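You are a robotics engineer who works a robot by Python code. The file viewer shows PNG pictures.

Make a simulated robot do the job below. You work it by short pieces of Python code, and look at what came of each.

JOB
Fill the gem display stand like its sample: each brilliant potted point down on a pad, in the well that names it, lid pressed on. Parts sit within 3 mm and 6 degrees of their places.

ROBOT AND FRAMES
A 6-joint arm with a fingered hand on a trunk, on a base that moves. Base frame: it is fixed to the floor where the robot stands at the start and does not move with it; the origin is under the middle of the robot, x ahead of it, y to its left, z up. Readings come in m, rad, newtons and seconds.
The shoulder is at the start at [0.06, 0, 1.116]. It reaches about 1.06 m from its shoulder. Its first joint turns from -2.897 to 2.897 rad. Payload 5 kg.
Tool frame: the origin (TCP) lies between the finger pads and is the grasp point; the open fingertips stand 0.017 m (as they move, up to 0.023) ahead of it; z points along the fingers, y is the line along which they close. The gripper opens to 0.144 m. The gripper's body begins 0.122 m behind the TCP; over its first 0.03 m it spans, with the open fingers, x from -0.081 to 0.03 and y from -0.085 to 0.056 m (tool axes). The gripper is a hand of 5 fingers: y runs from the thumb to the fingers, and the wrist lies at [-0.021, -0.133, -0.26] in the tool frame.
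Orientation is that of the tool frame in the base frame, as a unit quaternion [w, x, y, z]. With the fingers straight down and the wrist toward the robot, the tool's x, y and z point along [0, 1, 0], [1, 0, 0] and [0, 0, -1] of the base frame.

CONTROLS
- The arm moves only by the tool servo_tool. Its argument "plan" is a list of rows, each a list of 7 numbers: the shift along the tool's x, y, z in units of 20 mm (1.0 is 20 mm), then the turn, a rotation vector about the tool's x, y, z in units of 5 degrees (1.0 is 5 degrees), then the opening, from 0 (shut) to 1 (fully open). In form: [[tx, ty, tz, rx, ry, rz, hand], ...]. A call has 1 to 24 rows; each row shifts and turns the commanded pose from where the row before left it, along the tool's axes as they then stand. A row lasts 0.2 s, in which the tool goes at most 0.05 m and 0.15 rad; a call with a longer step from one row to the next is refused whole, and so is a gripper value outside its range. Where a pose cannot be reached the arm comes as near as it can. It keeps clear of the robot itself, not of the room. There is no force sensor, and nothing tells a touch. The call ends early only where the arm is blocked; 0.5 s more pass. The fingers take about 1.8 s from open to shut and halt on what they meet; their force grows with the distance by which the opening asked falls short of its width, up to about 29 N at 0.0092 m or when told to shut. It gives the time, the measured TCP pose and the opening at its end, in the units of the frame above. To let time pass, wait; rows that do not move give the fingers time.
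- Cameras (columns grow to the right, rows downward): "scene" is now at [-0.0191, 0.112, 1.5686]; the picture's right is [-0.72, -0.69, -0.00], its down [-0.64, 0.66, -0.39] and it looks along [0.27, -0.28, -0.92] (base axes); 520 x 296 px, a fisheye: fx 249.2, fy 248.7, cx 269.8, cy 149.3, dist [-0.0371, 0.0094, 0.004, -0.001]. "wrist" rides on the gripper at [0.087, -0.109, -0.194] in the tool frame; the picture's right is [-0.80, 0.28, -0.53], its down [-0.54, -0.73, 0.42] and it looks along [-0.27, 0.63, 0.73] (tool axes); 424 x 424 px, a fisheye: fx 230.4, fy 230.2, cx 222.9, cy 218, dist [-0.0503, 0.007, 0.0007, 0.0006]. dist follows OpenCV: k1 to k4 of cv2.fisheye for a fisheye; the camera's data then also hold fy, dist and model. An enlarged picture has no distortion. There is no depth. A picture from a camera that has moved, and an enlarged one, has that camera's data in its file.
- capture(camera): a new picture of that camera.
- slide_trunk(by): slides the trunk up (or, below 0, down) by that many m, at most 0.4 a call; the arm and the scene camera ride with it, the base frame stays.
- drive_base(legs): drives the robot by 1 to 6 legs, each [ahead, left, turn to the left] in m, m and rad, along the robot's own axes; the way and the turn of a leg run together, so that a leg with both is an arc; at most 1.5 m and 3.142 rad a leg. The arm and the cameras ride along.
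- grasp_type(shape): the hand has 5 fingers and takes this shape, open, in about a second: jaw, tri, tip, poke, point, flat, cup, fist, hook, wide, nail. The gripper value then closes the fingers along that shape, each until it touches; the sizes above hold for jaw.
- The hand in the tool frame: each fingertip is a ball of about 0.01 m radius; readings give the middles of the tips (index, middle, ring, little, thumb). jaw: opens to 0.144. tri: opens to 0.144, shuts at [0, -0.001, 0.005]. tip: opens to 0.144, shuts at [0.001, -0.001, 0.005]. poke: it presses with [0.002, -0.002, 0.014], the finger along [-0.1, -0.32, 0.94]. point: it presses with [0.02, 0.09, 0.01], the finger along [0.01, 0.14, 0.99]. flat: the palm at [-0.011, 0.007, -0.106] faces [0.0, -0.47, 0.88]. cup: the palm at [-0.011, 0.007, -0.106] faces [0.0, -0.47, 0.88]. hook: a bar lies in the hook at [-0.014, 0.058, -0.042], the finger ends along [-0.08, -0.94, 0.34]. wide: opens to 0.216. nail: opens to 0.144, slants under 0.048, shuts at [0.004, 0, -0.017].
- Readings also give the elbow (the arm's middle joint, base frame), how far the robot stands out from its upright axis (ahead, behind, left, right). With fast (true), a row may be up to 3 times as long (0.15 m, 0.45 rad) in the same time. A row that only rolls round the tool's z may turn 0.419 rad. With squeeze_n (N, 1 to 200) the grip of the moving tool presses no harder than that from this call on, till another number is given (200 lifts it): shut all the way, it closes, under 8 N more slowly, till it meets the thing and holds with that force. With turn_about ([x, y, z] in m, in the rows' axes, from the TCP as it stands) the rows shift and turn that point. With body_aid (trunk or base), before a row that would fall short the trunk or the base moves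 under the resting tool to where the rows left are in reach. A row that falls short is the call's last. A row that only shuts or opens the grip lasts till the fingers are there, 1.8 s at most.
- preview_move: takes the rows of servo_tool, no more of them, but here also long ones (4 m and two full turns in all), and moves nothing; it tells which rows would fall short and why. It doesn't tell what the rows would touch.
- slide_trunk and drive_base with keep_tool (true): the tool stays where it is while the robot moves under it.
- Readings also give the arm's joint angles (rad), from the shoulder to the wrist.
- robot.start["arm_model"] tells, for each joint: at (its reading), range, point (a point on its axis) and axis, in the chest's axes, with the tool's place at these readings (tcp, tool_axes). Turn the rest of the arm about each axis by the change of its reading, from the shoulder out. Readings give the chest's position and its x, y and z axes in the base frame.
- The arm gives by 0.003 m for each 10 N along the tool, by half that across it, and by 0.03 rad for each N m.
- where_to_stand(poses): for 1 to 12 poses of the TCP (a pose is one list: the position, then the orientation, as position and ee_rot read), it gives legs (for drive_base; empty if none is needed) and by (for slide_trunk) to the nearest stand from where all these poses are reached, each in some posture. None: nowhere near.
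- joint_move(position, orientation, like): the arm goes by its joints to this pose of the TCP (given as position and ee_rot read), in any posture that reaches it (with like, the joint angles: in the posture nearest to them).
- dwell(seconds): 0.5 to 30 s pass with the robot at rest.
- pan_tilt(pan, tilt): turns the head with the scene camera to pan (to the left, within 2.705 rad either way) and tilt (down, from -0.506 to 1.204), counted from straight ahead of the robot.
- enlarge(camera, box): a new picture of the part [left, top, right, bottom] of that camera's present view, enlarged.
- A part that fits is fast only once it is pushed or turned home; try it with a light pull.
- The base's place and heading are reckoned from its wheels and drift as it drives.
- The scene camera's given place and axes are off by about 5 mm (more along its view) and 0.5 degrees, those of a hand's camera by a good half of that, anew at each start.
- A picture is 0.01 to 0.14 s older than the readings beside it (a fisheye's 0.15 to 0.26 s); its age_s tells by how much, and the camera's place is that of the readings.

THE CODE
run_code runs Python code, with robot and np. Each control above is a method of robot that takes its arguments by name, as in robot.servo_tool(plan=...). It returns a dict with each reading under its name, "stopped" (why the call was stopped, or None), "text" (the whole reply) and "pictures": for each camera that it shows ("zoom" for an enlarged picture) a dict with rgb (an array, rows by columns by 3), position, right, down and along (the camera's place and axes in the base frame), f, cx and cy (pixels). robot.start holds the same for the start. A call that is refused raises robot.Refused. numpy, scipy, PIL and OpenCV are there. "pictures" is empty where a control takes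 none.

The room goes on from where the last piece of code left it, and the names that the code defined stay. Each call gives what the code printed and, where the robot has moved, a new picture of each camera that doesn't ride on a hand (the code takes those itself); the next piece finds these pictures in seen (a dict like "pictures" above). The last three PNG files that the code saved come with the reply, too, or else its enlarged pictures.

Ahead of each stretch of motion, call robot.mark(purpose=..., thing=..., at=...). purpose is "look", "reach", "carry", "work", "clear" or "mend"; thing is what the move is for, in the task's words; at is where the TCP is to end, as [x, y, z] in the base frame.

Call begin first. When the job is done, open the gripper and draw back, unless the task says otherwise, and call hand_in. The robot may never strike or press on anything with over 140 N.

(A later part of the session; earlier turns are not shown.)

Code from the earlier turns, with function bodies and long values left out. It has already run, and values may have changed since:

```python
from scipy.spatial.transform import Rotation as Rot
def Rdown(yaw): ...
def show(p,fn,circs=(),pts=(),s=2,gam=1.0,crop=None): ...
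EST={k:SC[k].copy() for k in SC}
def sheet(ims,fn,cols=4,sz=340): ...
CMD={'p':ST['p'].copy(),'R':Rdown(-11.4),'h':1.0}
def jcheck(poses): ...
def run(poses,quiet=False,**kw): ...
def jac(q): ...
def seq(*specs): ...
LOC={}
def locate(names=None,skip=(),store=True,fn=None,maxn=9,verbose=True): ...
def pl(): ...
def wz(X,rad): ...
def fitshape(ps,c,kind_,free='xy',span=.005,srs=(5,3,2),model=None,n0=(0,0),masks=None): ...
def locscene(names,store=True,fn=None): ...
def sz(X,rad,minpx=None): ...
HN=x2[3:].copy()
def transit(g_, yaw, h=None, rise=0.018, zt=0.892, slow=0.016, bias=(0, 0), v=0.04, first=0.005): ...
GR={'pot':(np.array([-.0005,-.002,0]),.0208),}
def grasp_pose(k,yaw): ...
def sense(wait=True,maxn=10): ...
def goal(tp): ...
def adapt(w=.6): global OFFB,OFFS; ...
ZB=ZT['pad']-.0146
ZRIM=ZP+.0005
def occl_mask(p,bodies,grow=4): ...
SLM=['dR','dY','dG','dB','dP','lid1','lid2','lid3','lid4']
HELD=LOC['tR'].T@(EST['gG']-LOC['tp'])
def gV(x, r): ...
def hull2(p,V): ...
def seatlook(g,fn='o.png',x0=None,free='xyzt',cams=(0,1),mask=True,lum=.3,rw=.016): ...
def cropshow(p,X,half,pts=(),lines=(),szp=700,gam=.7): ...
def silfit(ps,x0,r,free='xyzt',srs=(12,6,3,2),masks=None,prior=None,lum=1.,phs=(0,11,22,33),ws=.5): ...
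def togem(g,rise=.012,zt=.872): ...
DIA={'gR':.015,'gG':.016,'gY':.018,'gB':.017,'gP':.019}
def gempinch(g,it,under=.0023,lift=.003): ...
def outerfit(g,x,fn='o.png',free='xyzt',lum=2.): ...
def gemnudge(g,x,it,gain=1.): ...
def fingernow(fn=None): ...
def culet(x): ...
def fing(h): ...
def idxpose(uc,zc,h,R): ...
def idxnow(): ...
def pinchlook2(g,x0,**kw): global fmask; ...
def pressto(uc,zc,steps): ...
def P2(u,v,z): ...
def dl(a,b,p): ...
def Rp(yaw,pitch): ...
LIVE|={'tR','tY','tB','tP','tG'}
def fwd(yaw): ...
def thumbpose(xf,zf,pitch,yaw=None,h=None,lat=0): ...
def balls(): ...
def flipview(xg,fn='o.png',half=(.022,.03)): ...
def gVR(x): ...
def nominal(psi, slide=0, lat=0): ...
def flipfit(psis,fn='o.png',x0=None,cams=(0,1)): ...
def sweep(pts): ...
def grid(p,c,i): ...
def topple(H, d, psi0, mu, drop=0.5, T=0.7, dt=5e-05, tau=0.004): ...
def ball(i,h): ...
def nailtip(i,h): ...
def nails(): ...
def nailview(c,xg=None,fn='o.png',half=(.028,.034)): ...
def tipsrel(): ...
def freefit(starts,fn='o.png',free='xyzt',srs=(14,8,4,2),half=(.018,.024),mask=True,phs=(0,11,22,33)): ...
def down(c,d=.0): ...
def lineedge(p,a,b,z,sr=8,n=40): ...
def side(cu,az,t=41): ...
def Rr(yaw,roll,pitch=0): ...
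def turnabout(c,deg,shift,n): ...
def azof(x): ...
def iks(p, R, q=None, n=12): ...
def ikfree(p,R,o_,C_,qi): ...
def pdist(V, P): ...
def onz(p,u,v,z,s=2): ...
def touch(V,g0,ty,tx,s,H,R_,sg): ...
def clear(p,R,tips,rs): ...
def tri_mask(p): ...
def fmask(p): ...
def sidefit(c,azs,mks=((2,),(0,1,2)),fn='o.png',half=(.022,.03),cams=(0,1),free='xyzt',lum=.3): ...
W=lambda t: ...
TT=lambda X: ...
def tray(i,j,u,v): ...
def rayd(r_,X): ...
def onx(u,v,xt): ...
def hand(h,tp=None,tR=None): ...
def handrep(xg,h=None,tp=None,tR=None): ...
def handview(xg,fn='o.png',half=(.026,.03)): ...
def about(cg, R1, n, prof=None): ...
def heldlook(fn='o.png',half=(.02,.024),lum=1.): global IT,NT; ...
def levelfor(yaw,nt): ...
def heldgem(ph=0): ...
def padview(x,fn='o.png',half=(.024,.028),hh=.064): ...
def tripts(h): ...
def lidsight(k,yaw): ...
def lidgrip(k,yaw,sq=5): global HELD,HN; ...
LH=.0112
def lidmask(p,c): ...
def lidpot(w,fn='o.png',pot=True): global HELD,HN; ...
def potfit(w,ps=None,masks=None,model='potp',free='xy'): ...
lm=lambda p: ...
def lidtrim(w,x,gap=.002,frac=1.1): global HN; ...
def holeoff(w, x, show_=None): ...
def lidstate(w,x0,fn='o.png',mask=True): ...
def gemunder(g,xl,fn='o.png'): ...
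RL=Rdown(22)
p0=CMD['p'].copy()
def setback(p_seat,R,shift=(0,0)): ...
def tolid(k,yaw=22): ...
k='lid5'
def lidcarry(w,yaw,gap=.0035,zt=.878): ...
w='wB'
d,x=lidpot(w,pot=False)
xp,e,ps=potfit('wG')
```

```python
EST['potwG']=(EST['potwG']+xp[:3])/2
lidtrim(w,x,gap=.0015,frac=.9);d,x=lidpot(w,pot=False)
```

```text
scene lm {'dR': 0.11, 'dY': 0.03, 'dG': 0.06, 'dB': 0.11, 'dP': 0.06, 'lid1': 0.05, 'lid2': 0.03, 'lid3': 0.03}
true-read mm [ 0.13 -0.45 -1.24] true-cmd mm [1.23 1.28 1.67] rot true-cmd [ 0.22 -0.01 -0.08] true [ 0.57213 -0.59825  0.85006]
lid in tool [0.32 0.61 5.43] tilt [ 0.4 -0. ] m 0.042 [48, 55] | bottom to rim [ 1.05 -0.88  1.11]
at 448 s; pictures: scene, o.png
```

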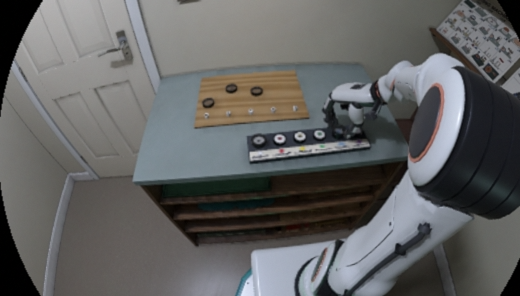

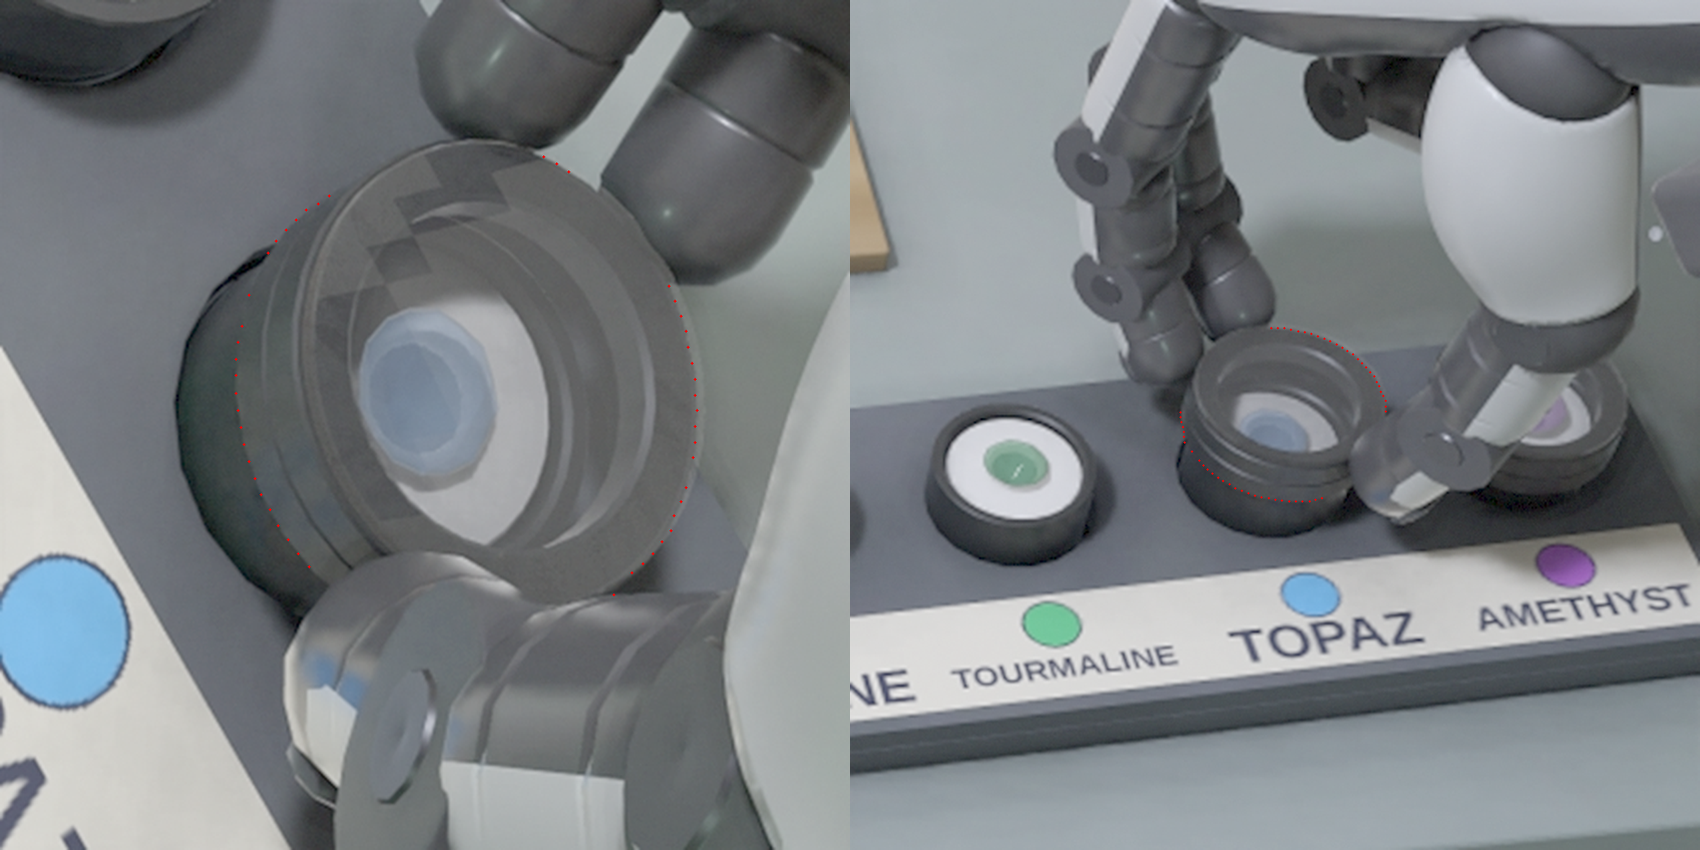

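```python
EM=np.array([.0004,.00205])
def lidstart(d,depth=.0015,k_=.65):
    e=(LOC['tp']-CMD['p'])[:2];lat=-(d[:2]-(e-EM)*k_);p0=CMD['p'].copy();R=CMD['R'];tot=d[2]+depth;print('lateral',(lat*1e3).round(2))
    n=max(3,int(np.ceil(tot/.0011)));zs=np.r_[min(.0003,d[2]*.3),np.linspace(0,tot,n)[1:]]
    run([(p0+[lat[0],lat[1],-z_],R,CMD['h']) for z_ in zs],quiet=True);sense()
lidstart(d);d,x=lidpot(w,pot=False)
```

```text
lateral [-0.51  0.38]
scene lm {'dR': 0.12, 'dY': 0.04, 'dG': 0.06, 'dB': 0.11, 'dP': 0.07, 'lid1': 0.03, 'lid2': 0.04, 'lid3': 0.04}
true-read mm [ 1.25  0.65 -0.39] true-cmd mm [0.46 1.39 1.94] rot true-cmd [ 0.2   0.01 -0.09] true [ 0.57085 -0.59775  0.84771]
lid in tool [0.5  0.59 5.27] tilt [0.1 0.4] m 0.061 [49, 53] | bottom to rim [-0.4  -0.27 -1.08]
at 449 s; pictures: scene, o.png
```

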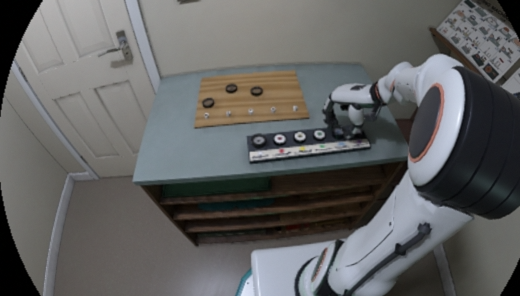

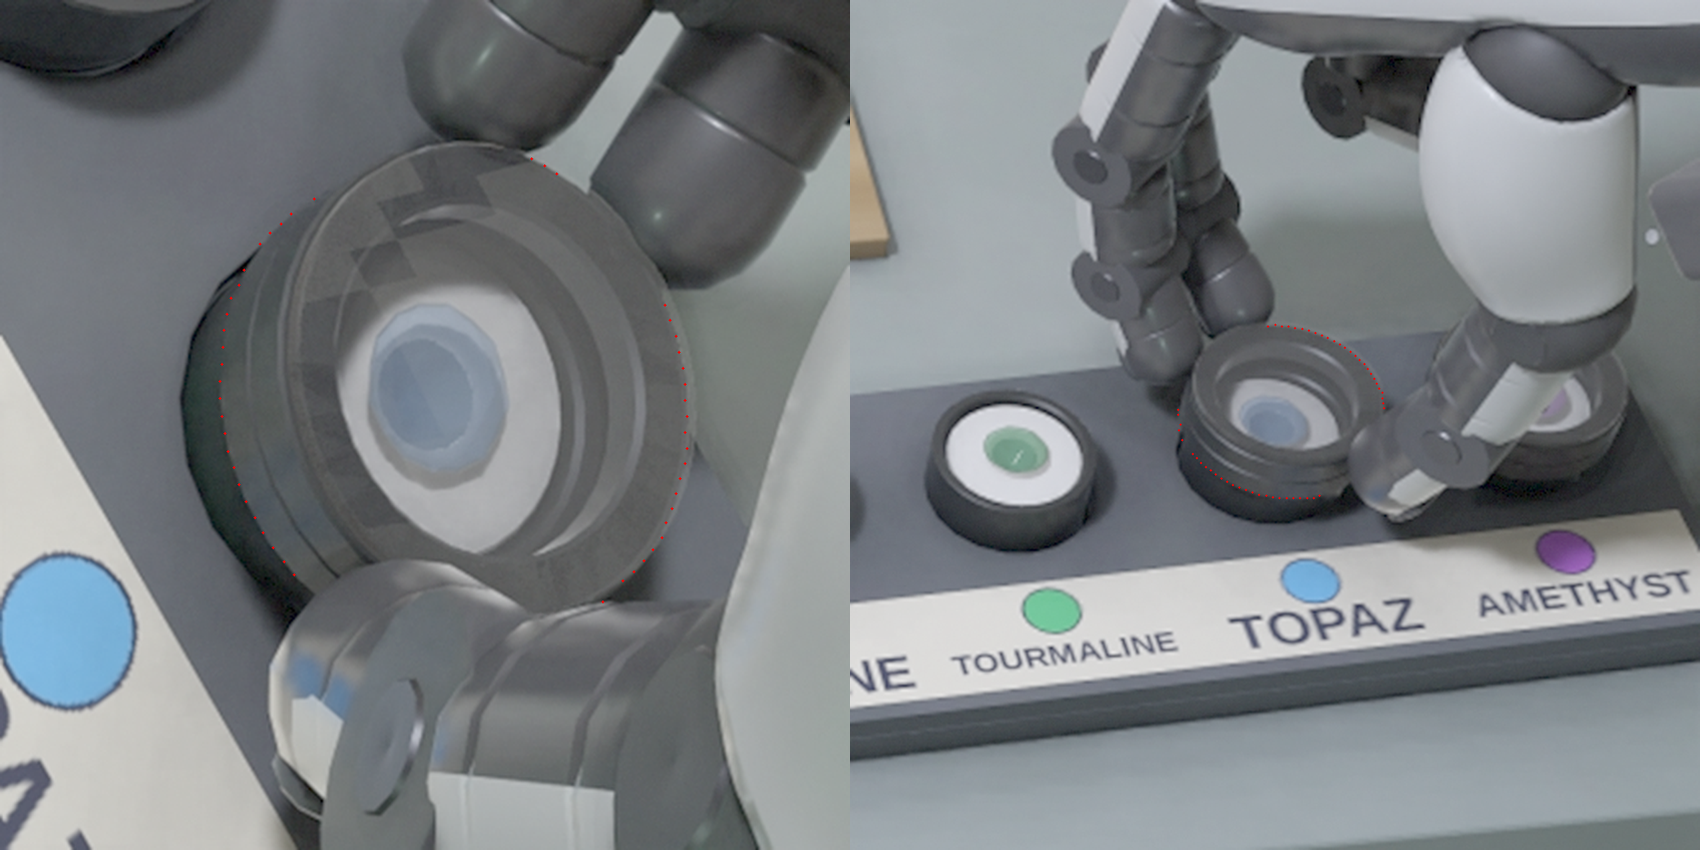

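```python
def lidseat(w,d):
    R=CMD['R'];p0=CMD['p'].copy();tot=d[2]+.006;lat=-d[:2]*.5;n=int(np.ceil(tot/.0016))
    run([(p0+[lat[0],lat[1],-tot*s],R,0.) for s in np.arange(1,n+1)/n],quiet=True)
    locate(verbose=False);c=LOC['tp']+LOC['tR']@HELD;print('lid top by hand',c.round(4),'true-cmd',((LOC['tp']-CMD['p'])*1e3).round(2))
    if c[2]>.8392: print('NOT DOWN');sense();return lidstate(w,np.r_[c,0,0])
    q=CMD['p'].copy();dz=LOC['tp'][2]-.8388
    run([(q,R,.325),(q-[0,0,dz*.55],R,.325),(q-[0,0,dz],R,.325),(q-[0,0,dz],R,.3),(q-[0,0,dz],R,0.)],squeeze_n=3);sense()
    return lidstate(w,np.r_[c[:2],.8377,0,0])
x=lidseat(w,d);g1=holeoff(w,x);xx=gemunder('gB',x,fn=None)
```

```text
lid top by hand [ 0.5721 -0.5974  0.8388] true-cmd [1.13 1.07 3.23]
t 452.2 pos [ 0.5707 -0.5978  0.8372] err mm [0.1 1.2 1.6] rot err deg [0.28 0.12 0.01] w 0.0406 J [0.534, 0.002, 0.0, 2.168, 0.55, 0.948, -1.901] chest z 0.9453
  tips [[0.0127, 0.0301, 0.0071], [-0.0114, 0.0301, 0.0059], [-0.0355, -0.0099, -0.0809], [-0.0507, -0.0111, -0.0889], [0.0009, -0.0324, 0.0047]]
scene lm {'dR': 0.13, 'dY': 0.04, 'dG': 0.06, 'dB': 0.12, 'dP': 0.09, 'lid1': 0.15, 'lid2': 0.05, 'lid3': 0.07}
true-read mm [ 0.67  0.3  -0.42] true-cmd mm [0.79 1.51 1.01] rot true-cmd [ 0.28 -0.   -0.06] true [ 0.57137 -0.5975   0.83658]
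wB lid top [ 0.5715 -0.5972  0.8376] rel well [-0.04 -0.79] tilt [ 0.5 -0.2] 0.064 [46, 56]
  tips (over top, radius) [(-7.8, 32.3), (-5.9, 32.3), (-5.1, 32.7)]
pad top under lid top 8.93 pad z 0.8287 side 0.93 0.133 28
gB rel lid [0.07 0.82] tilt [ 3.4 -0.3] = 3.4 m 0.033 96
at 453 s; pictures: scene, o.png
```

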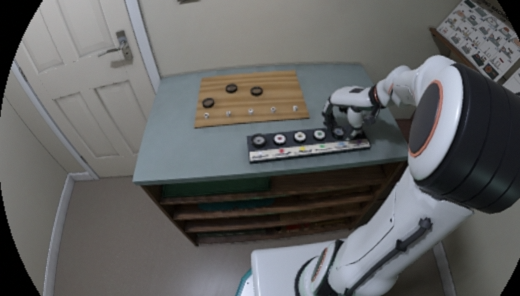

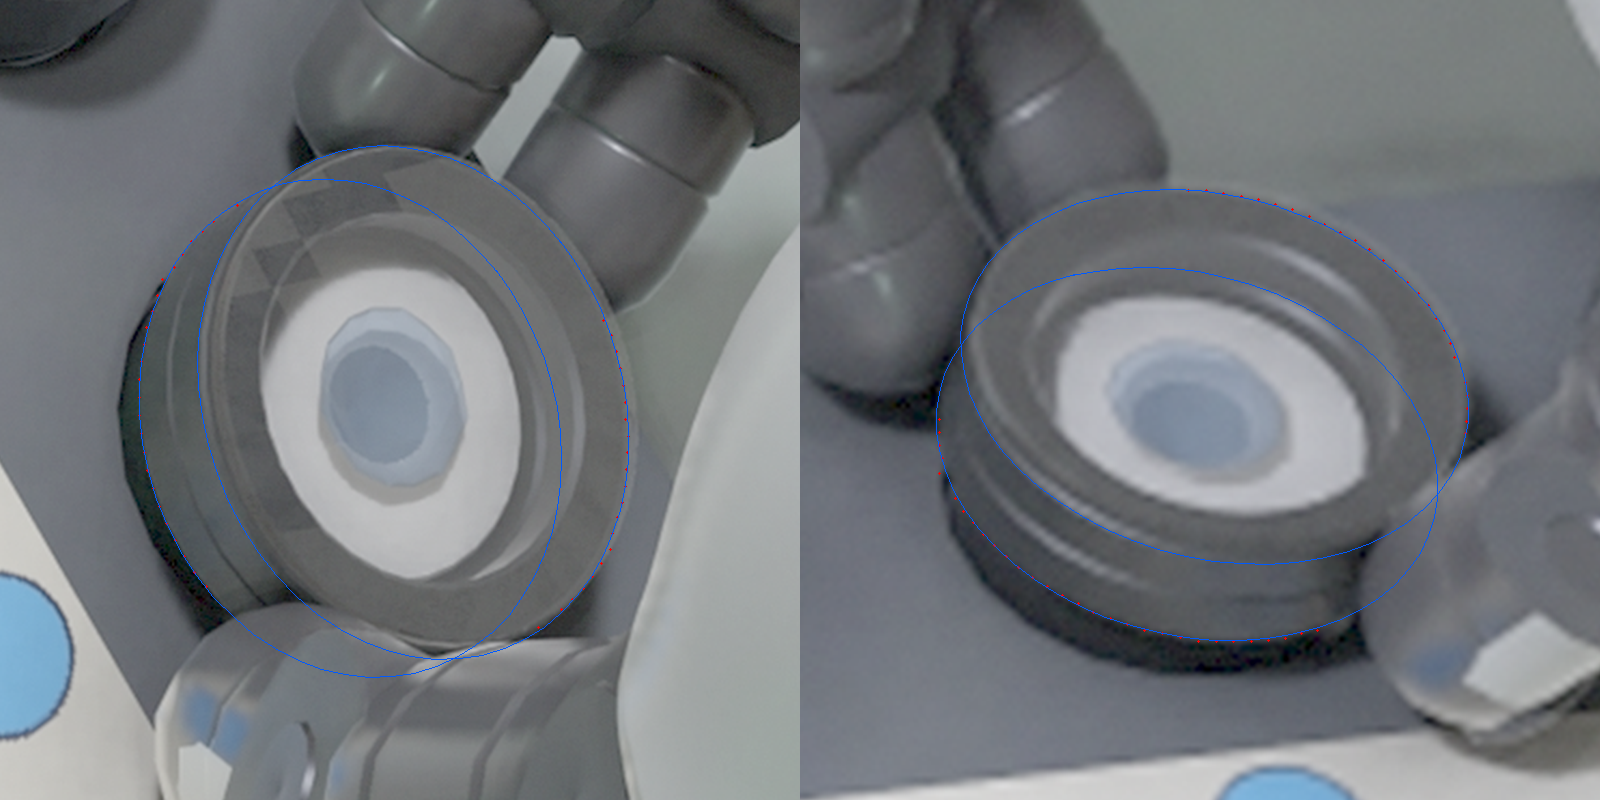

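```python
def gemunder(g,xl,fn=None):
    r=DIA[g]/2;c=np.r_[xl[:2],xl[2]-.0074+{'R':.0019,'G':.0027,'B':.0031,'Y':.0035,'P':.004}[g[1]]];p=wz(c,.014);mk=[occl_mask(p,fmask(p),3)]
    x,E,m=silfit([p],np.r_[c,0,0,0,r],r,free='xyt',masks=mk,srs=(20,12,6,3,2),lum=.5)
    print(g,'rel lid',((x[:2]-xl[:2])*1e3).round(2),'tilt',np.degrees(x[3:5]).round(1),'=',np.degrees(np.hypot(*x[3:5])).round(1),'m',round(m,3),len(E[0]))
    if fn:cropshow(p,x[:3],.014,pts=[E[0]],lines=[np.vstack([hull2(p,gV(x,x[6]))[0]]*2)],szp=700).save(fn)
    return x
def presspull(w,x):
    global PS,RS
    PS=CMD['p'].copy();RS=CMD['R'].copy();robot.mark(purpose='work',thing='lid',at=LOC['tp'].tolist())
    run([(PS-[0,0,z_],RS,0.) for z_ in(0,.0015,.0032,.0048,.0052,.0052)],squeeze_n=13);locate(verbose=False);print('pressed: true-cmd',((LOC['tp']-CMD['p'])*1e3).round(2),'TCP z',LOC['tp'][2].round(4))
    run([(PS+[0,0,z_],RS,0.) for z_ in(-.003,-.001,.0005,.0018,.0028)],quiet=True);sense()
    x2=lidstate(w,x+[0,0,.0025,0,0]);gemunder('g'+w[1],x2);return x2
x2=presspull(w,x)
```

```text
t 454.0 pos [ 0.5715 -0.598   0.8356] err mm [0.9 1.  5.2] rot err deg [ 0.31 -0.04  0.02] w 0.0397 J [0.534, 0.005, 0.0, 2.171, 0.559, 0.942, -1.906] chest z 0.9454
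  tips [[0.0128, 0.0286, 0.0047], [-0.013, 0.0278, 0.0049], [-0.0355, -0.0065, -0.0923], [-0.0535, -0.0084, -0.0998], [0.0012, -0.0314, 0.0043]]
pressed: true-cmd [1.13 1.36 5.08] TCP z 0.8354
scene lm {'dR': 0.13, 'dY': 0.04, 'dG': 0.06, 'dB': 0.12, 'dP': 0.08, 'lid1': 0.14, 'lid2': 0.06, 'lid3': 0.07}
true-read mm [-0.17  0.48 -0.11] true-cmd mm [1.15 1.39 1.22] rot true-cmd [ 0.26  0.01 -0.07] true [ 0.57173 -0.59762  0.83959]
wB lid top [ 0.5724 -0.5974  0.8406] rel well [ 0.87 -1.  ] tilt [ 0.4 -0. ] 0.056 [44, 54]
  tips (over top, radius) [(-6.6, 30.6), (-5.5, 31.0), (-4.9, 32.2)]
gB rel lid [0.01 0.8 ] tilt [ 3.3 -0. ] = 3.3 m 0.034 96
at 456 s; pictures: scene, o.png
```

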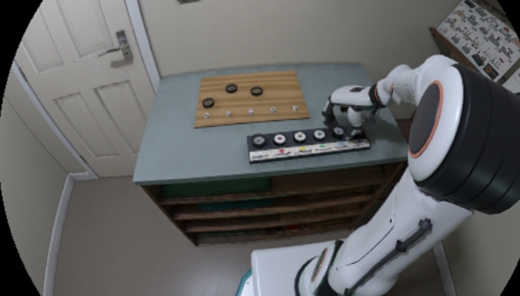

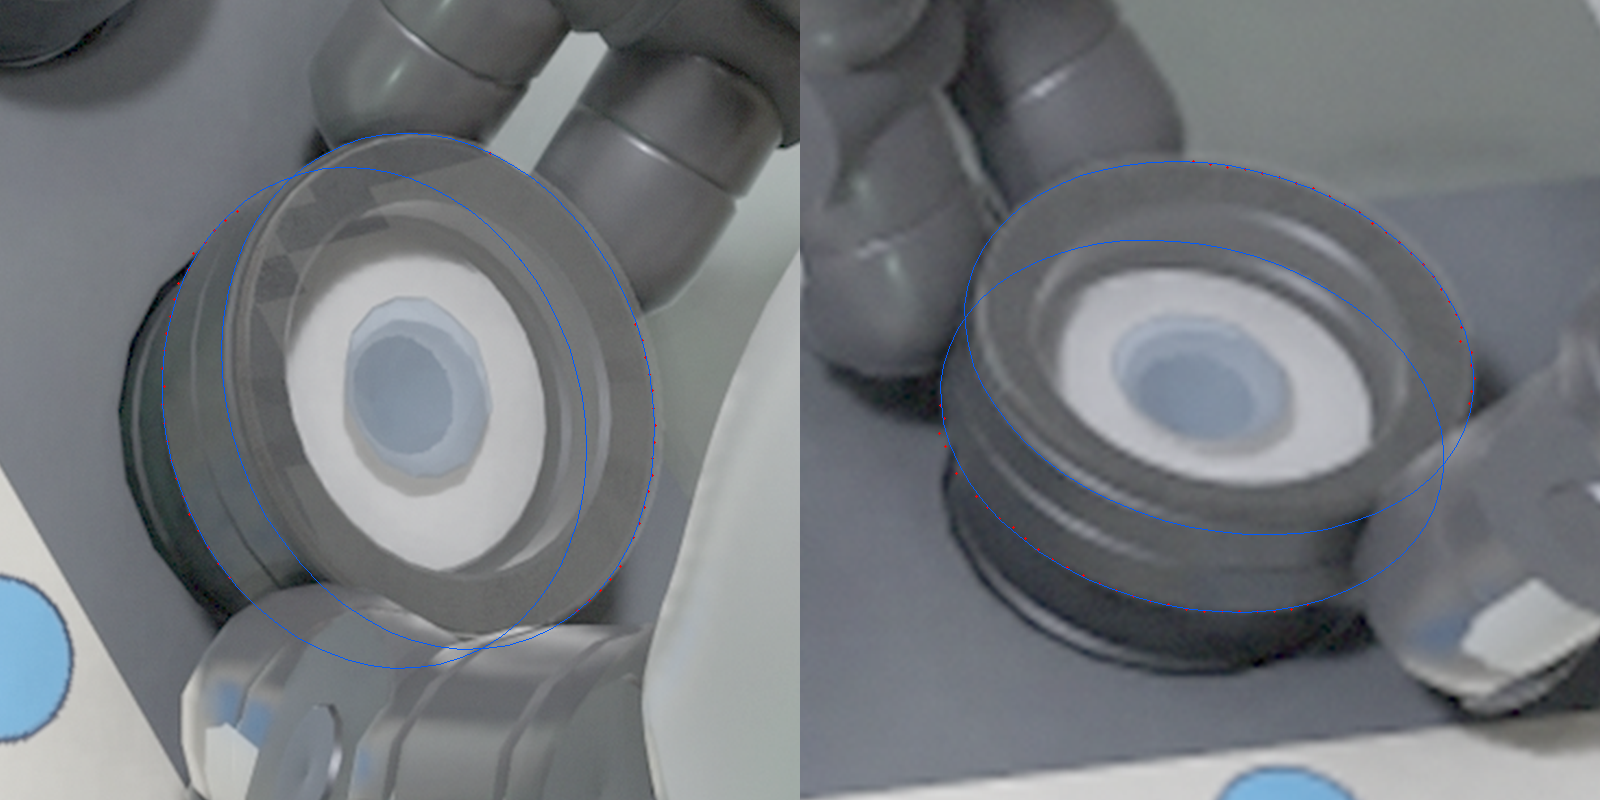

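```python
def setback(p_seat,R,shift=(0,0)):
    q=p_seat+[shift[0],shift[1],0]
    run([((CMD['p']+q)/2+[shift[0]*.4,shift[1]*.4,0],R,0.),(q,R,0.),(q-[0,0,.0007],R,0.)],quiet=True)
    robot.mark(purpose='clear',thing='lid',at=(q+[0,0,.025]).tolist())
    run([(q-[0,0,.0004],R,.29),(q,R,.32),(q+[0,0,.001],R,.355),(q+[0,0,.004],R,.39)],quiet=True)
setback(PS,RS,(-.0006,.0007));k='lid3';tolid(k)
```

```text
ik err 0.0 min|J6| 0.74 max step 0.09 end [-0.05  0.5   0.    1.5   0.35  0.74 -1.08]
20
t 463.6 pos [ 0.8613 -0.4055  0.8441] err mm [-0.5  0.4  4.4] rot err deg [-0.06 -0.09  0.17] w 0.0604 J [-0.056, 0.503, 0.0, 1.492, 0.346, 0.742, -1.075] chest z 0.9452
  tips [[0.0122, 0.0408, 0.0062], [-0.0137, 0.0399, 0.0061], [-0.0349, -0.0098, -0.0792], [-0.0505, -0.0117, -0.0883], [-0.0005, -0.0409, 0.003]]
scene lm {'dR': 0.07, 'dY': 0.01, 'dG': 0.03, 'lid1': 0.04, 'lid2': 0.01}
true-read mm [ 1.5   0.96 -1.52] true-cmd mm [0.97 1.31 2.63] rot true-cmd [ 0.07 -0.15  0.05] true [ 0.8628  -0.40454  0.84238]
lid3 moved [-0.14 -0.07  0.  ] 0.049 [81, 66] hand off [ 0.2 -0.9 16. ]
at 464 s; pictures: scene, o.png
```

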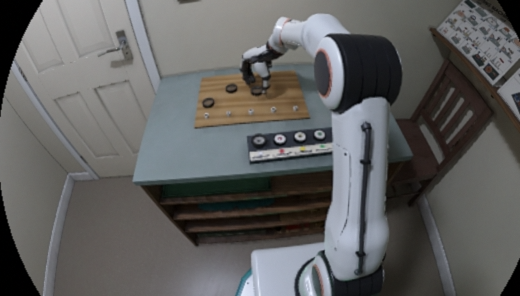

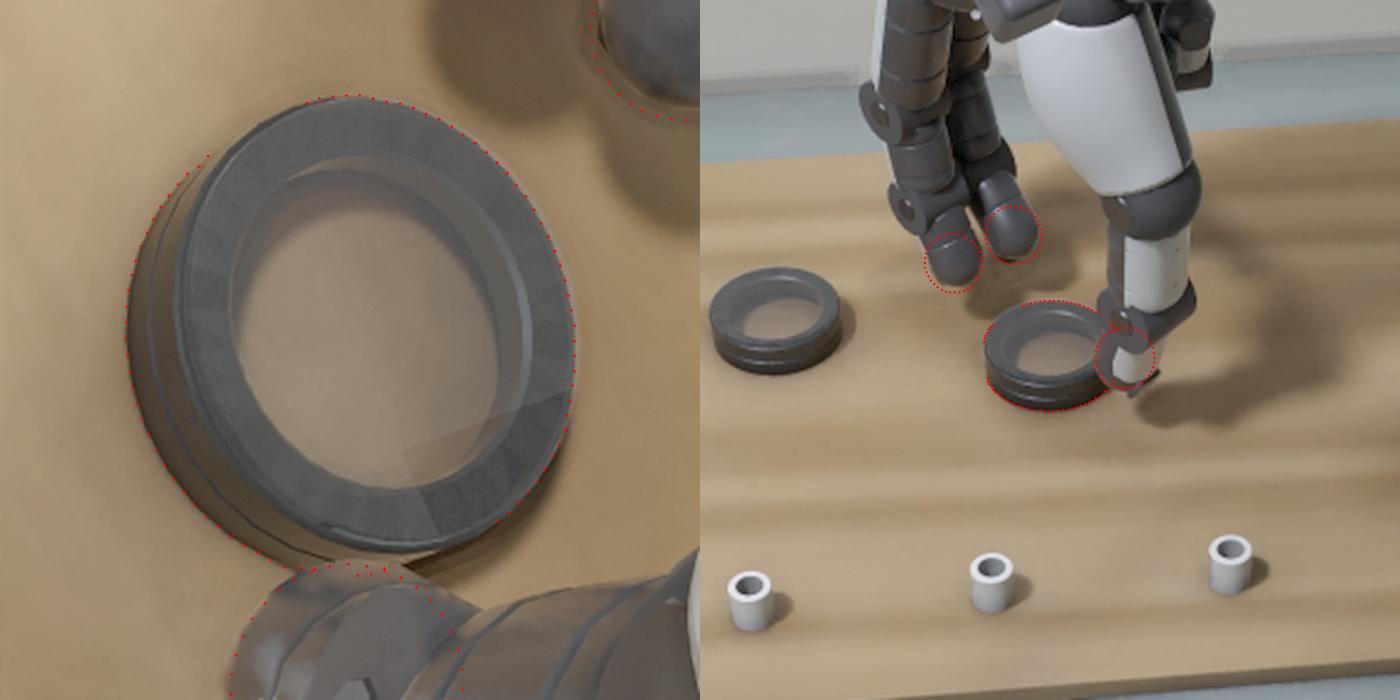

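```python
lidgrip(k,22,sq=4)
```

```text
t 466.6 pos [ 0.8614 -0.4033  0.8283] err mm [-0.1  1.7  4.6] rot err deg [-0.16 -0.03  0.17] w 0.0424 J [-0.058, 0.515, 0.0, 1.513, 0.377, 0.709, -1.093] chest z 0.9451
  tips [[0.0127, 0.0312, 0.0053], [-0.0121, 0.0296, 0.0048], [-0.0355, -0.0108, -0.0818], [-0.0511, -0.0105, -0.0915], [0.0003, -0.0315, 0.0039]]
scene lm {'dR': 0.07, 'dY': 0.01, 'dG': 0.03, 'lid1': 0.05, 'lid2': 0.01}
true-read mm [ 0.52 -0.09 -0.45] true-cmd mm [0.38 1.59 4.14] rot true-cmd [ 0.05 -0.06  0.04] true [ 0.86192 -0.40339  0.82785]
lid3 shift [-0.07 -0.04  0.  ] 0.064 in tool [-0.2   0.15  6.85] free fit [-0.05 -0.1   0.  ] [ 0.7 -0. ] 0.042 TCP over board 18.3
at 467 s; pictures: scene, o.png
```

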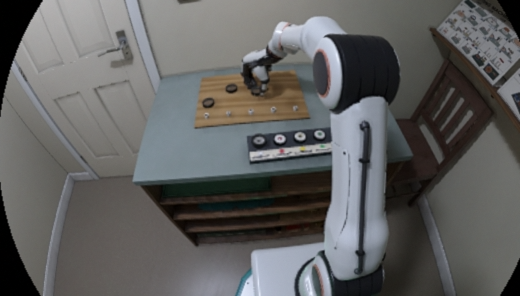

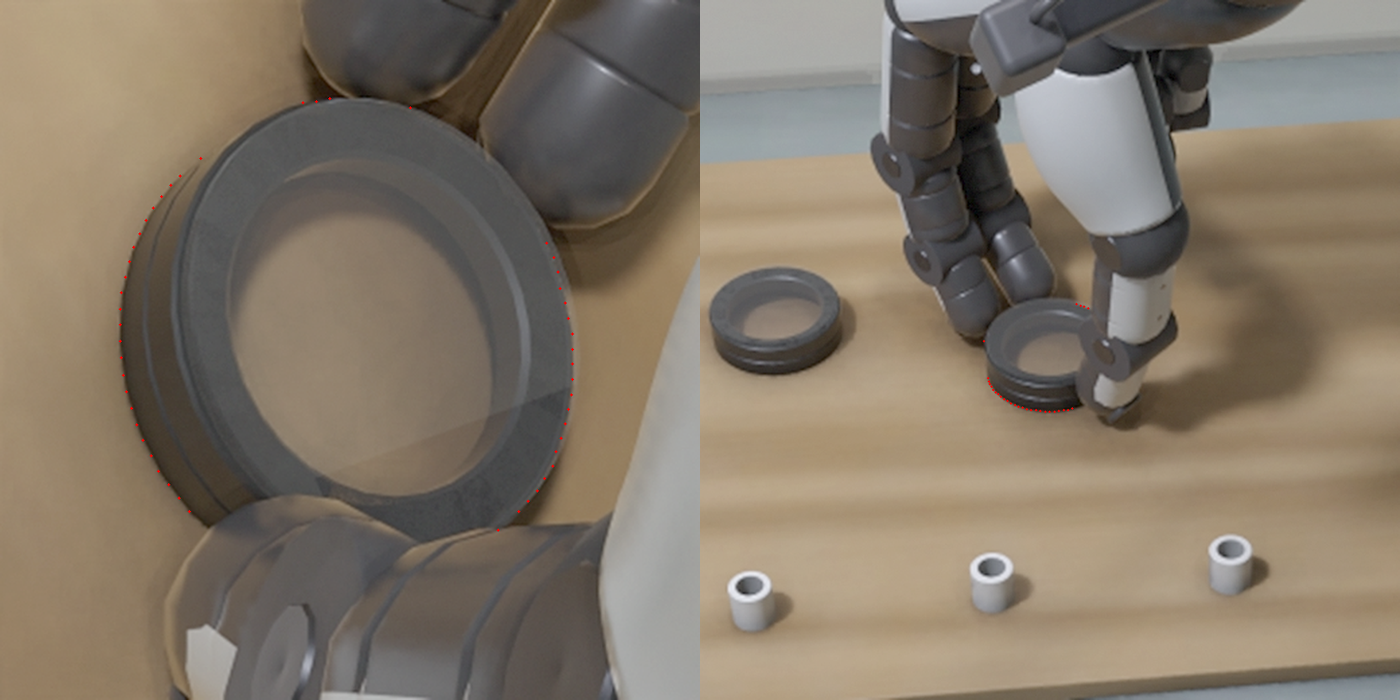

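```python
def lidheld(k):
    global HELD,HN
    locate(verbose=False);locscene([s for s in SLM if s in LIVE],store=False);pl()
    c=EST[k];ps=[wz(c-[0,0,.005],.034),sz(c-[0,0,.005],.04)];mk=[occl_mask(p,fmask(p),4) for p in ps]
    x,e,m=fitshape(ps,c,'lid',span=.003,masks=mk);x2,e2,m2=fitshape(ps,x[:3],'lid',span=0,free='xyzt',masks=mk)
    HELD=LOC['tR'].T@(x[:3]-LOC['tp']);HN=np.zeros(2)
    print(k,'shift',((x[:3]-c)*1e3).round(2),round(m,3),'in tool',(HELD*1e3).round(2),'free fit',((x2[:3]-x[:3])*1e3).round(2),np.degrees(x2[3:]).round(1),round(m2,3),'TCP over board',round((LOC['tp'][2]-ZB)*1e3,1))
    sheet([show(p,None,pts=ee,gam=.6,s=1.6) for p,ee in zip(ps,e)],'o.png',2,700)
q=CMD['p']-[0,0,.0012];R=CMD['R']
run([(CMD['p'],R,.325),(q,R,.325),(q,R,.3),(q,R,0.)],squeeze_n=4);lidheld(k)
```

```text
t 468.5 pos [ 0.861  -0.4029  0.8264] err mm [-0.5  2.1  3.9] rot err deg [-0.06 -0.09  0.17] w 0.0422 J [-0.056, 0.517, 0.0, 1.515, 0.38, 0.707, -1.096] chest z 0.9451
  tips [[0.0127, 0.0312, 0.0053], [-0.012, 0.0305, 0.0055], [-0.0355, -0.009, -0.088], [-0.0517, -0.0104, -0.0943], [0.0003, -0.0315, 0.0039]]
scene lm {'dR': 0.07, 'dY': 0.01, 'dG': 0.03, 'lid1': 0.05, 'lid2': 0.01}
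true-read mm [ 0.95 -1.1  -0.22] true-cmd mm [0.41 0.98 3.67] rot true-cmd [ 0.01 -0.13  0.03] true [ 0.86195 -0.404    0.82618]
lid3 shift [0.88 0.35 0.  ] 0.048 in tool [0.4  1.38 5.18] free fit [-0.22 -0.02  0.25] [ 0.6 -0.3] 0.04 TCP over board 16.6
at 469 s; pictures: scene, o.png
```

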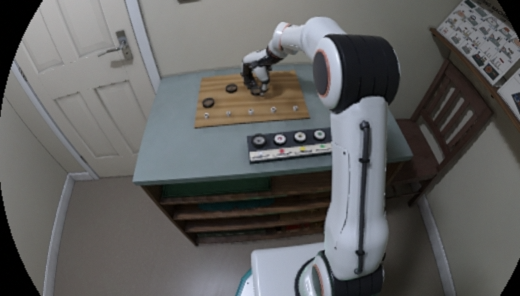

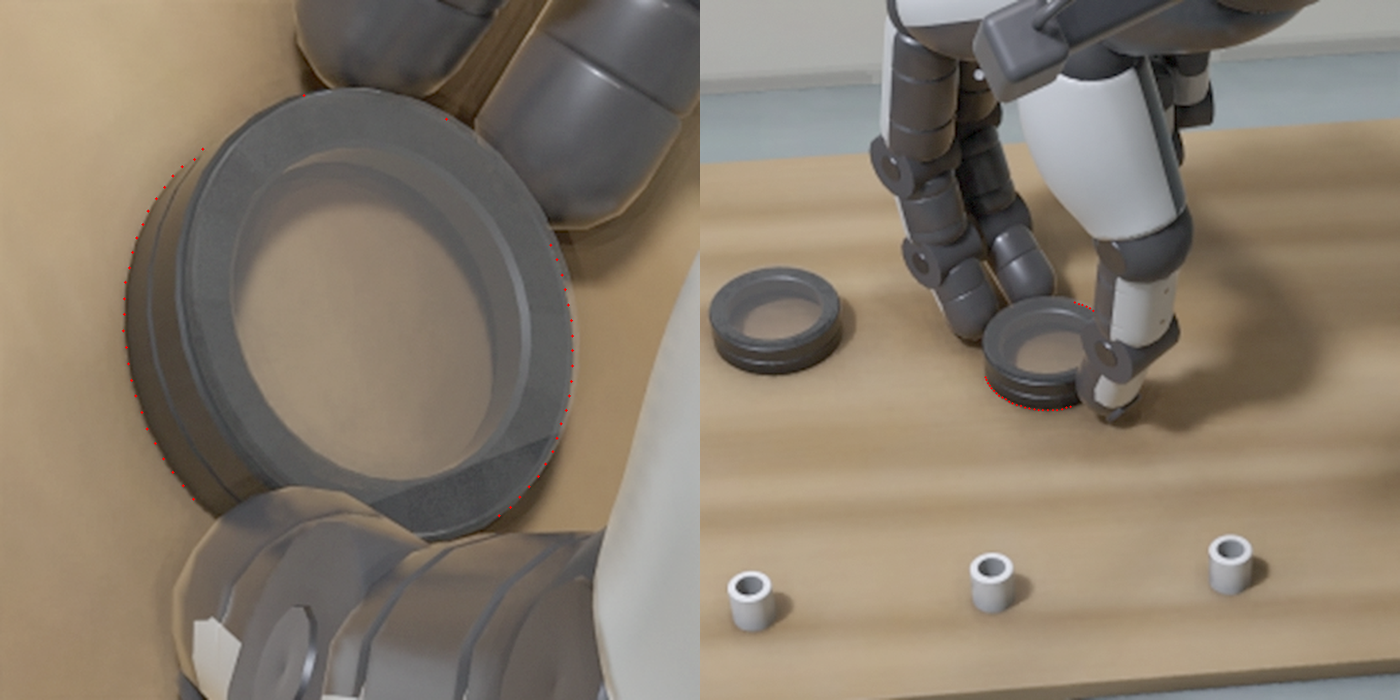

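```python
def lidcarry(w,gap=.003,zt=.878,pre=(2.1,-.3)):
    R1=Rot.from_rotvec(-np.radians([pre[0],pre[1],0])).as_matrix()@Rdown(22)
    tg=np.r_[EST['pot'+w][:2],ZRIM+gap+LH]-R1@HELD;g_=tg-np.r_[EM,.0017]
    robot.mark(purpose='carry',thing='lid',at=(tg-[0,0,gap+.006]).tolist())
    p0=CMD['p'].copy();p1=p0+[0,0,.016];p4=g_+[0,0,.013];u=(p4-p1)*[1,1,0];u/=np.linalg.norm(u)
    pp=seq(([p1],dict(v=.008,vstart=.004,vend=.008,acc=.002)),([np.r_[(p1+u*.02)[:2],zt],np.r_[(p4-u*.01)[:2],zt],p4],dict(R1=R1,v=.04,vstart=.013,vend=.009,acc=.009,blend=.035,rspan=(.1,.85))),([g_],dict(v=.006,vstart=.006,vend=.003,acc=.0015)))
    jcheck(pp);print(len(pp),'rows');run(pp);sense()
w='wG';lidcarry(w);d,x=lidpot(w,pot=False)
xp,e,ps=potfit('wY');xx=seatlook('gY',fn=None,lum=.5,rw=.012,mask=False)
```

```text
ik err 0.0 min|J6| 0.71 max step 0.11 end [ 0.39 -0.1   0.    2.24  0.54  0.87 -1.72]
18 rows
t 472.6 pos [ 0.581  -0.5342  0.8537] err mm [0.1 1.1 3.7] rot err deg [0.1  0.22 0.27] w 0.0416 J [0.387, -0.101, 0.0, 2.231, 0.524, 0.885, -1.714] chest z 0.945
  tips [[0.012, 0.0311, 0.0063], [-0.0124, 0.0308, 0.0043], [-0.0363, -0.0082, -0.0878], [-0.0518, -0.0094, -0.0965], [0.0001, -0.0319, 0.004]]
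scene lm {'dR': 0.12, 'dY': 0.03, 'dG': 0.05, 'dB': 0.12, 'dP': 0.06, 'lid1': 0.05, 'lid2': 0.05}
true-read mm [ 0.34  0.17 -0.37] true-cmd mm [0.42 0.85 2.51] rot true-cmd [0.14 0.02 0.13] true [ 0.58134 -0.53443  0.85253]
lid in tool [0.18 0.51 5.27] tilt [-4.6 -0.6] m 0.054 [48, 52] | bottom to rim [-0.59 -2.62  3.78]
wY pot [-0.17 -0.33  0.  ] rel well [ 0.55 -0.43] 0.1 [65, 78]
gY rel hole [-0.19 -0.11  3.78] tilt [-2.4  2.8] = 3.7 m 0.032 [95, 96]
at 473 s; pictures: scene, o.png
```

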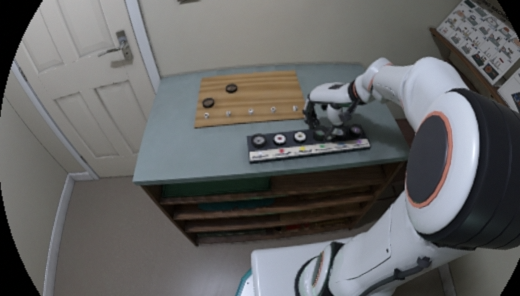

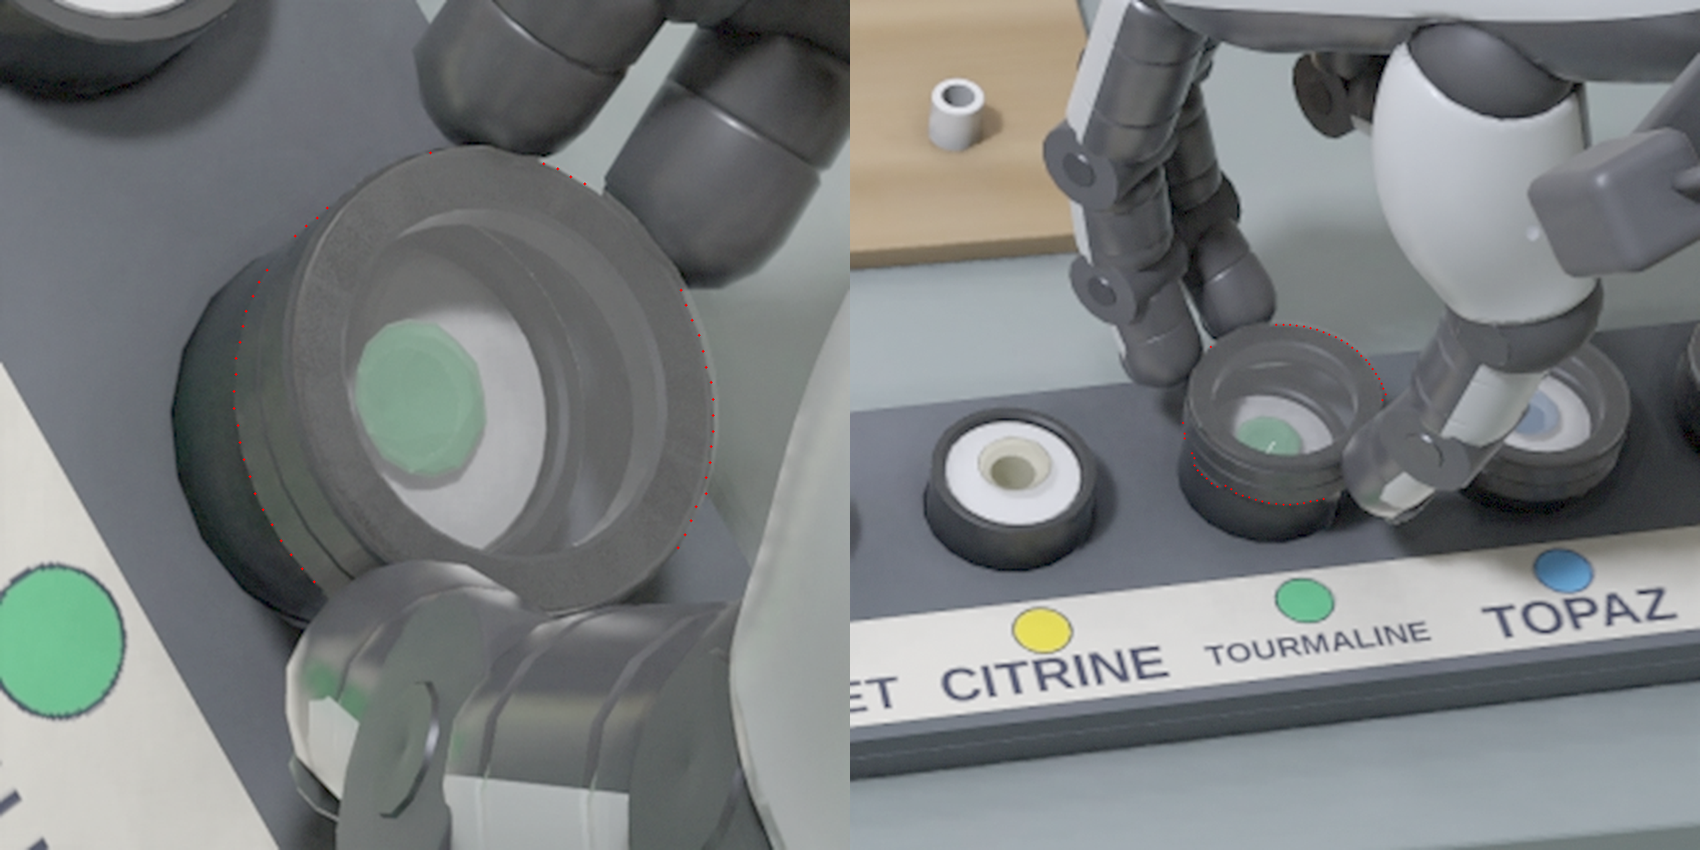

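```python
EST['potwY']=xp[:3].copy()
lidtrim(w,x,gap=.0017,frac=.95);d,x=lidpot(w,pot=False)
```

```text
scene lm {'dR': 0.13, 'dY': 0.04, 'dG': 0.06, 'dB': 0.12, 'dP': 0.07, 'lid1': 0.06, 'lid2': 0.04}
true-read mm [ 0.81  0.43 -1.2 ] true-cmd mm [0.24 0.74 2.05] rot true-cmd [ 0.36 -0.13 -0.18] true [ 0.58191 -0.53317  0.85   ]
lid in tool [-0.04  0.68  5.72] tilt [ 0.3 -0.7] m 0.047 [47, 53] | bottom to rim [ 0.2  -0.12  0.79]
at 475 s; pictures: scene, o.png
```

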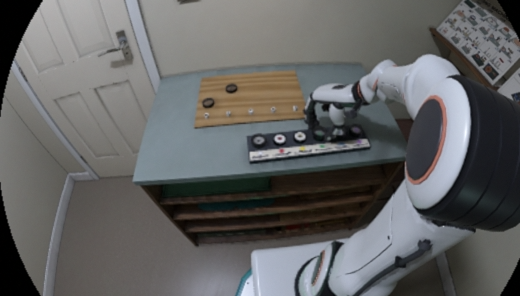

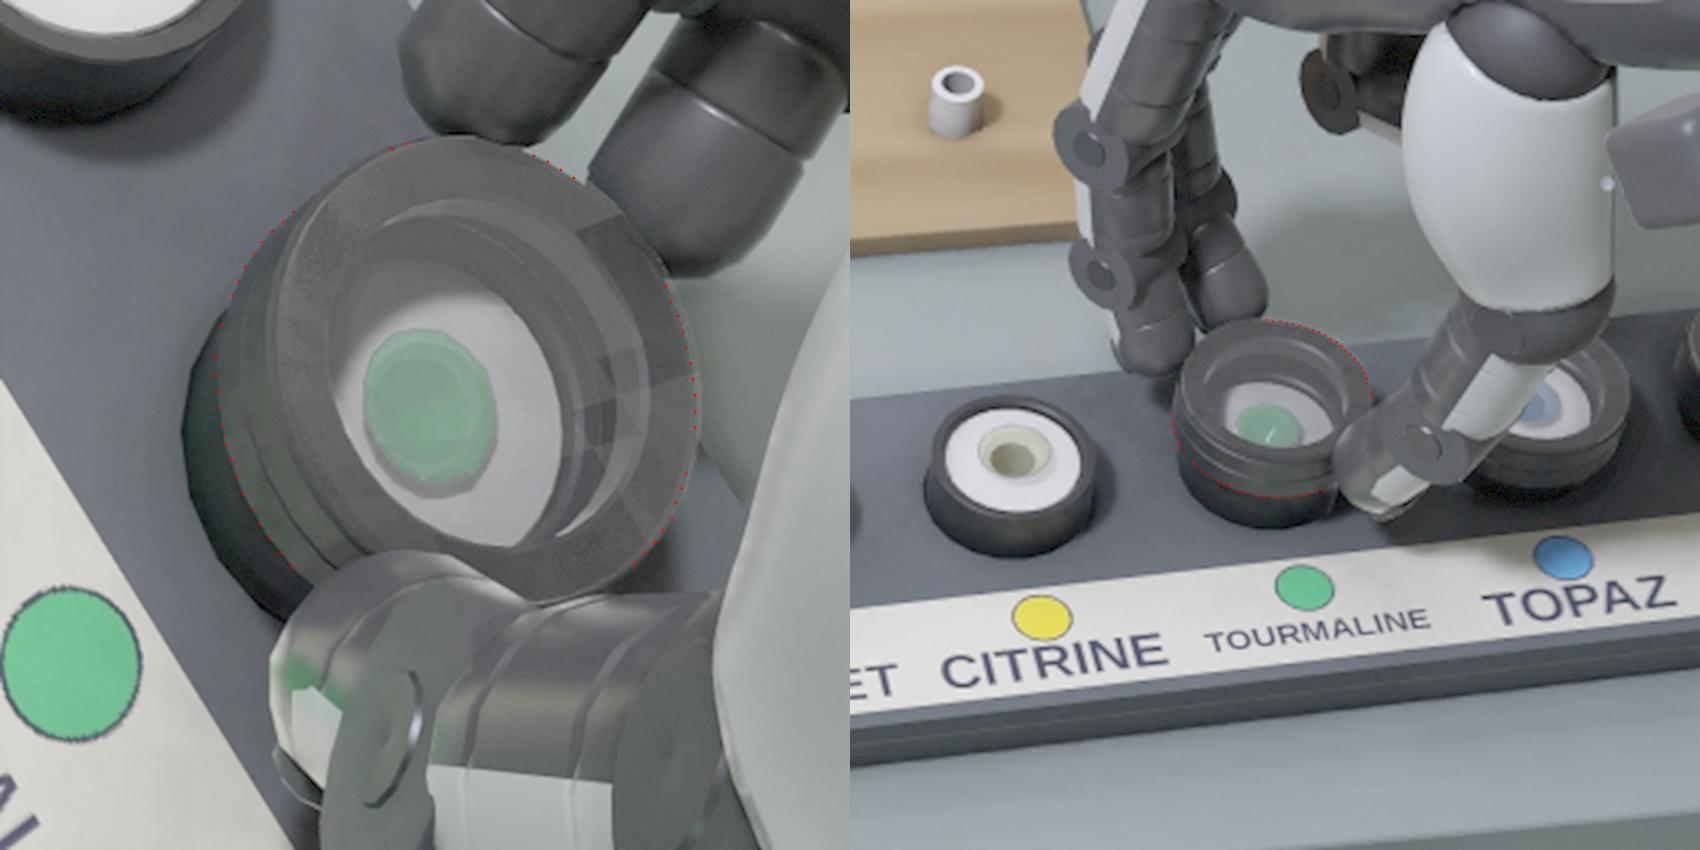

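```python
EM=np.array([.00035,.001])
def lidseat(w,d,ez):
    R=CMD['R'];p0=CMD['p'].copy();tot=d[2]+.0056;lat=-d[:2]*.5;n=int(np.ceil(tot/.0016))
    run([(p0+[lat[0],lat[1],-tot*s],R,0.) for s in np.arange(1,n+1)/n],quiet=True)
    locate(verbose=False);c=LOC['tp']+LOC['tR']@HELD;print('lid top by hand',c.round(4),'true-cmd',((LOC['tp']-CMD['p'])*1e3).round(2))
    if c[2]>.8398: print('NOT DOWN');sense();return lidstate(w,np.r_[c,0,0])
    q=CMD['p'].copy();dz=q[2]+ez-.8392
    run([(q,R,.325),(q-[0,0,dz*.55],R,.325),(q-[0,0,dz],R,.325),(q-[0,0,dz],R,.3),(q-[0,0,dz],R,0.)],squeeze_n=3);sense()
    return lidstate(w,np.r_[c[:2],.8377,0,0])
def lidon(w,d):
    ez=(LOC['tp']-CMD['p'])[2];h0=HN.copy();lidstart(d,depth=.0022);d,x=lidpot(w,pot=False)
    if d[2]>-.0011 or np.degrees(np.hypot(*(x[3:]-h0)))>2: print('CAUGHT?');return None
    x=lidseat(w,d,ez);gemunder('g'+w[1],x);return x
x=lidon(w,d)
```

```text
lateral [-0.27 -0.05]
scene lm {'dR': 0.13, 'dY': 0.04, 'dG': 0.06, 'dB': 0.12, 'dP': 0.07, 'lid1': 0.07, 'lid2': 0.04}
true-read mm [ 0.57  0.58 -0.22] true-cmd mm [0.47 1.15 1.92] rot true-cmd [ 0.34 -0.15 -0.17] true [ 0.58187 -0.53282  0.84688]
lid in tool [-0.09  0.74  5.9 ] tilt [ 0.1 -0.9] m 0.044 [47, 55] | bottom to rim [ 0.27  0.19 -2.5 ]
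lid top by hand [ 0.5824 -0.5321  0.839 ] true-cmd [0.54 1.52 3.06]
t 479.5 pos [ 0.5813 -0.5339  0.8395] err mm [0.  0.2 2.4] rot err deg [ 0.4  -0.18  0.08] w 0.0421 J [0.424, -0.038, 0.0, 2.218, 0.585, 0.937, -1.789] chest z 0.9449
  tips [[0.0132, 0.029, 0.0059], [-0.0124, 0.0308, 0.0043], [-0.0347, -0.0087, -0.0854], [-0.0526, -0.0097, -0.0935], [-0.0004, -0.0329, 0.0042]]
scene lm {'dR': 0.14, 'dY': 0.04, 'dG': 0.06, 'dB': 0.12, 'dP': 0.08, 'lid1': 0.07, 'lid2': 0.03}
true-read mm [ 0.49  0.97 -0.45] true-cmd mm [0.53 1.03 1.9 ] rot true-cmd [ 0.39 -0.12 -0.18] true [ 0.58179 -0.53303  0.83905]
wG lid top [ 0.5806 -0.5323  0.8356] rel well [-1.02  0.91] tilt [-12.3 -11.6] 0.059 [33, 54]
  tips (over top, radius) [(-1.6, 33.0), (-8.2, 33.4), (2.8, 30.6)]
gG rel lid [ 2.23 -0.71] tilt [1.7 1.9] = 2.6 m 0.03 96
at 480 s; pictures: scene, o.png
```

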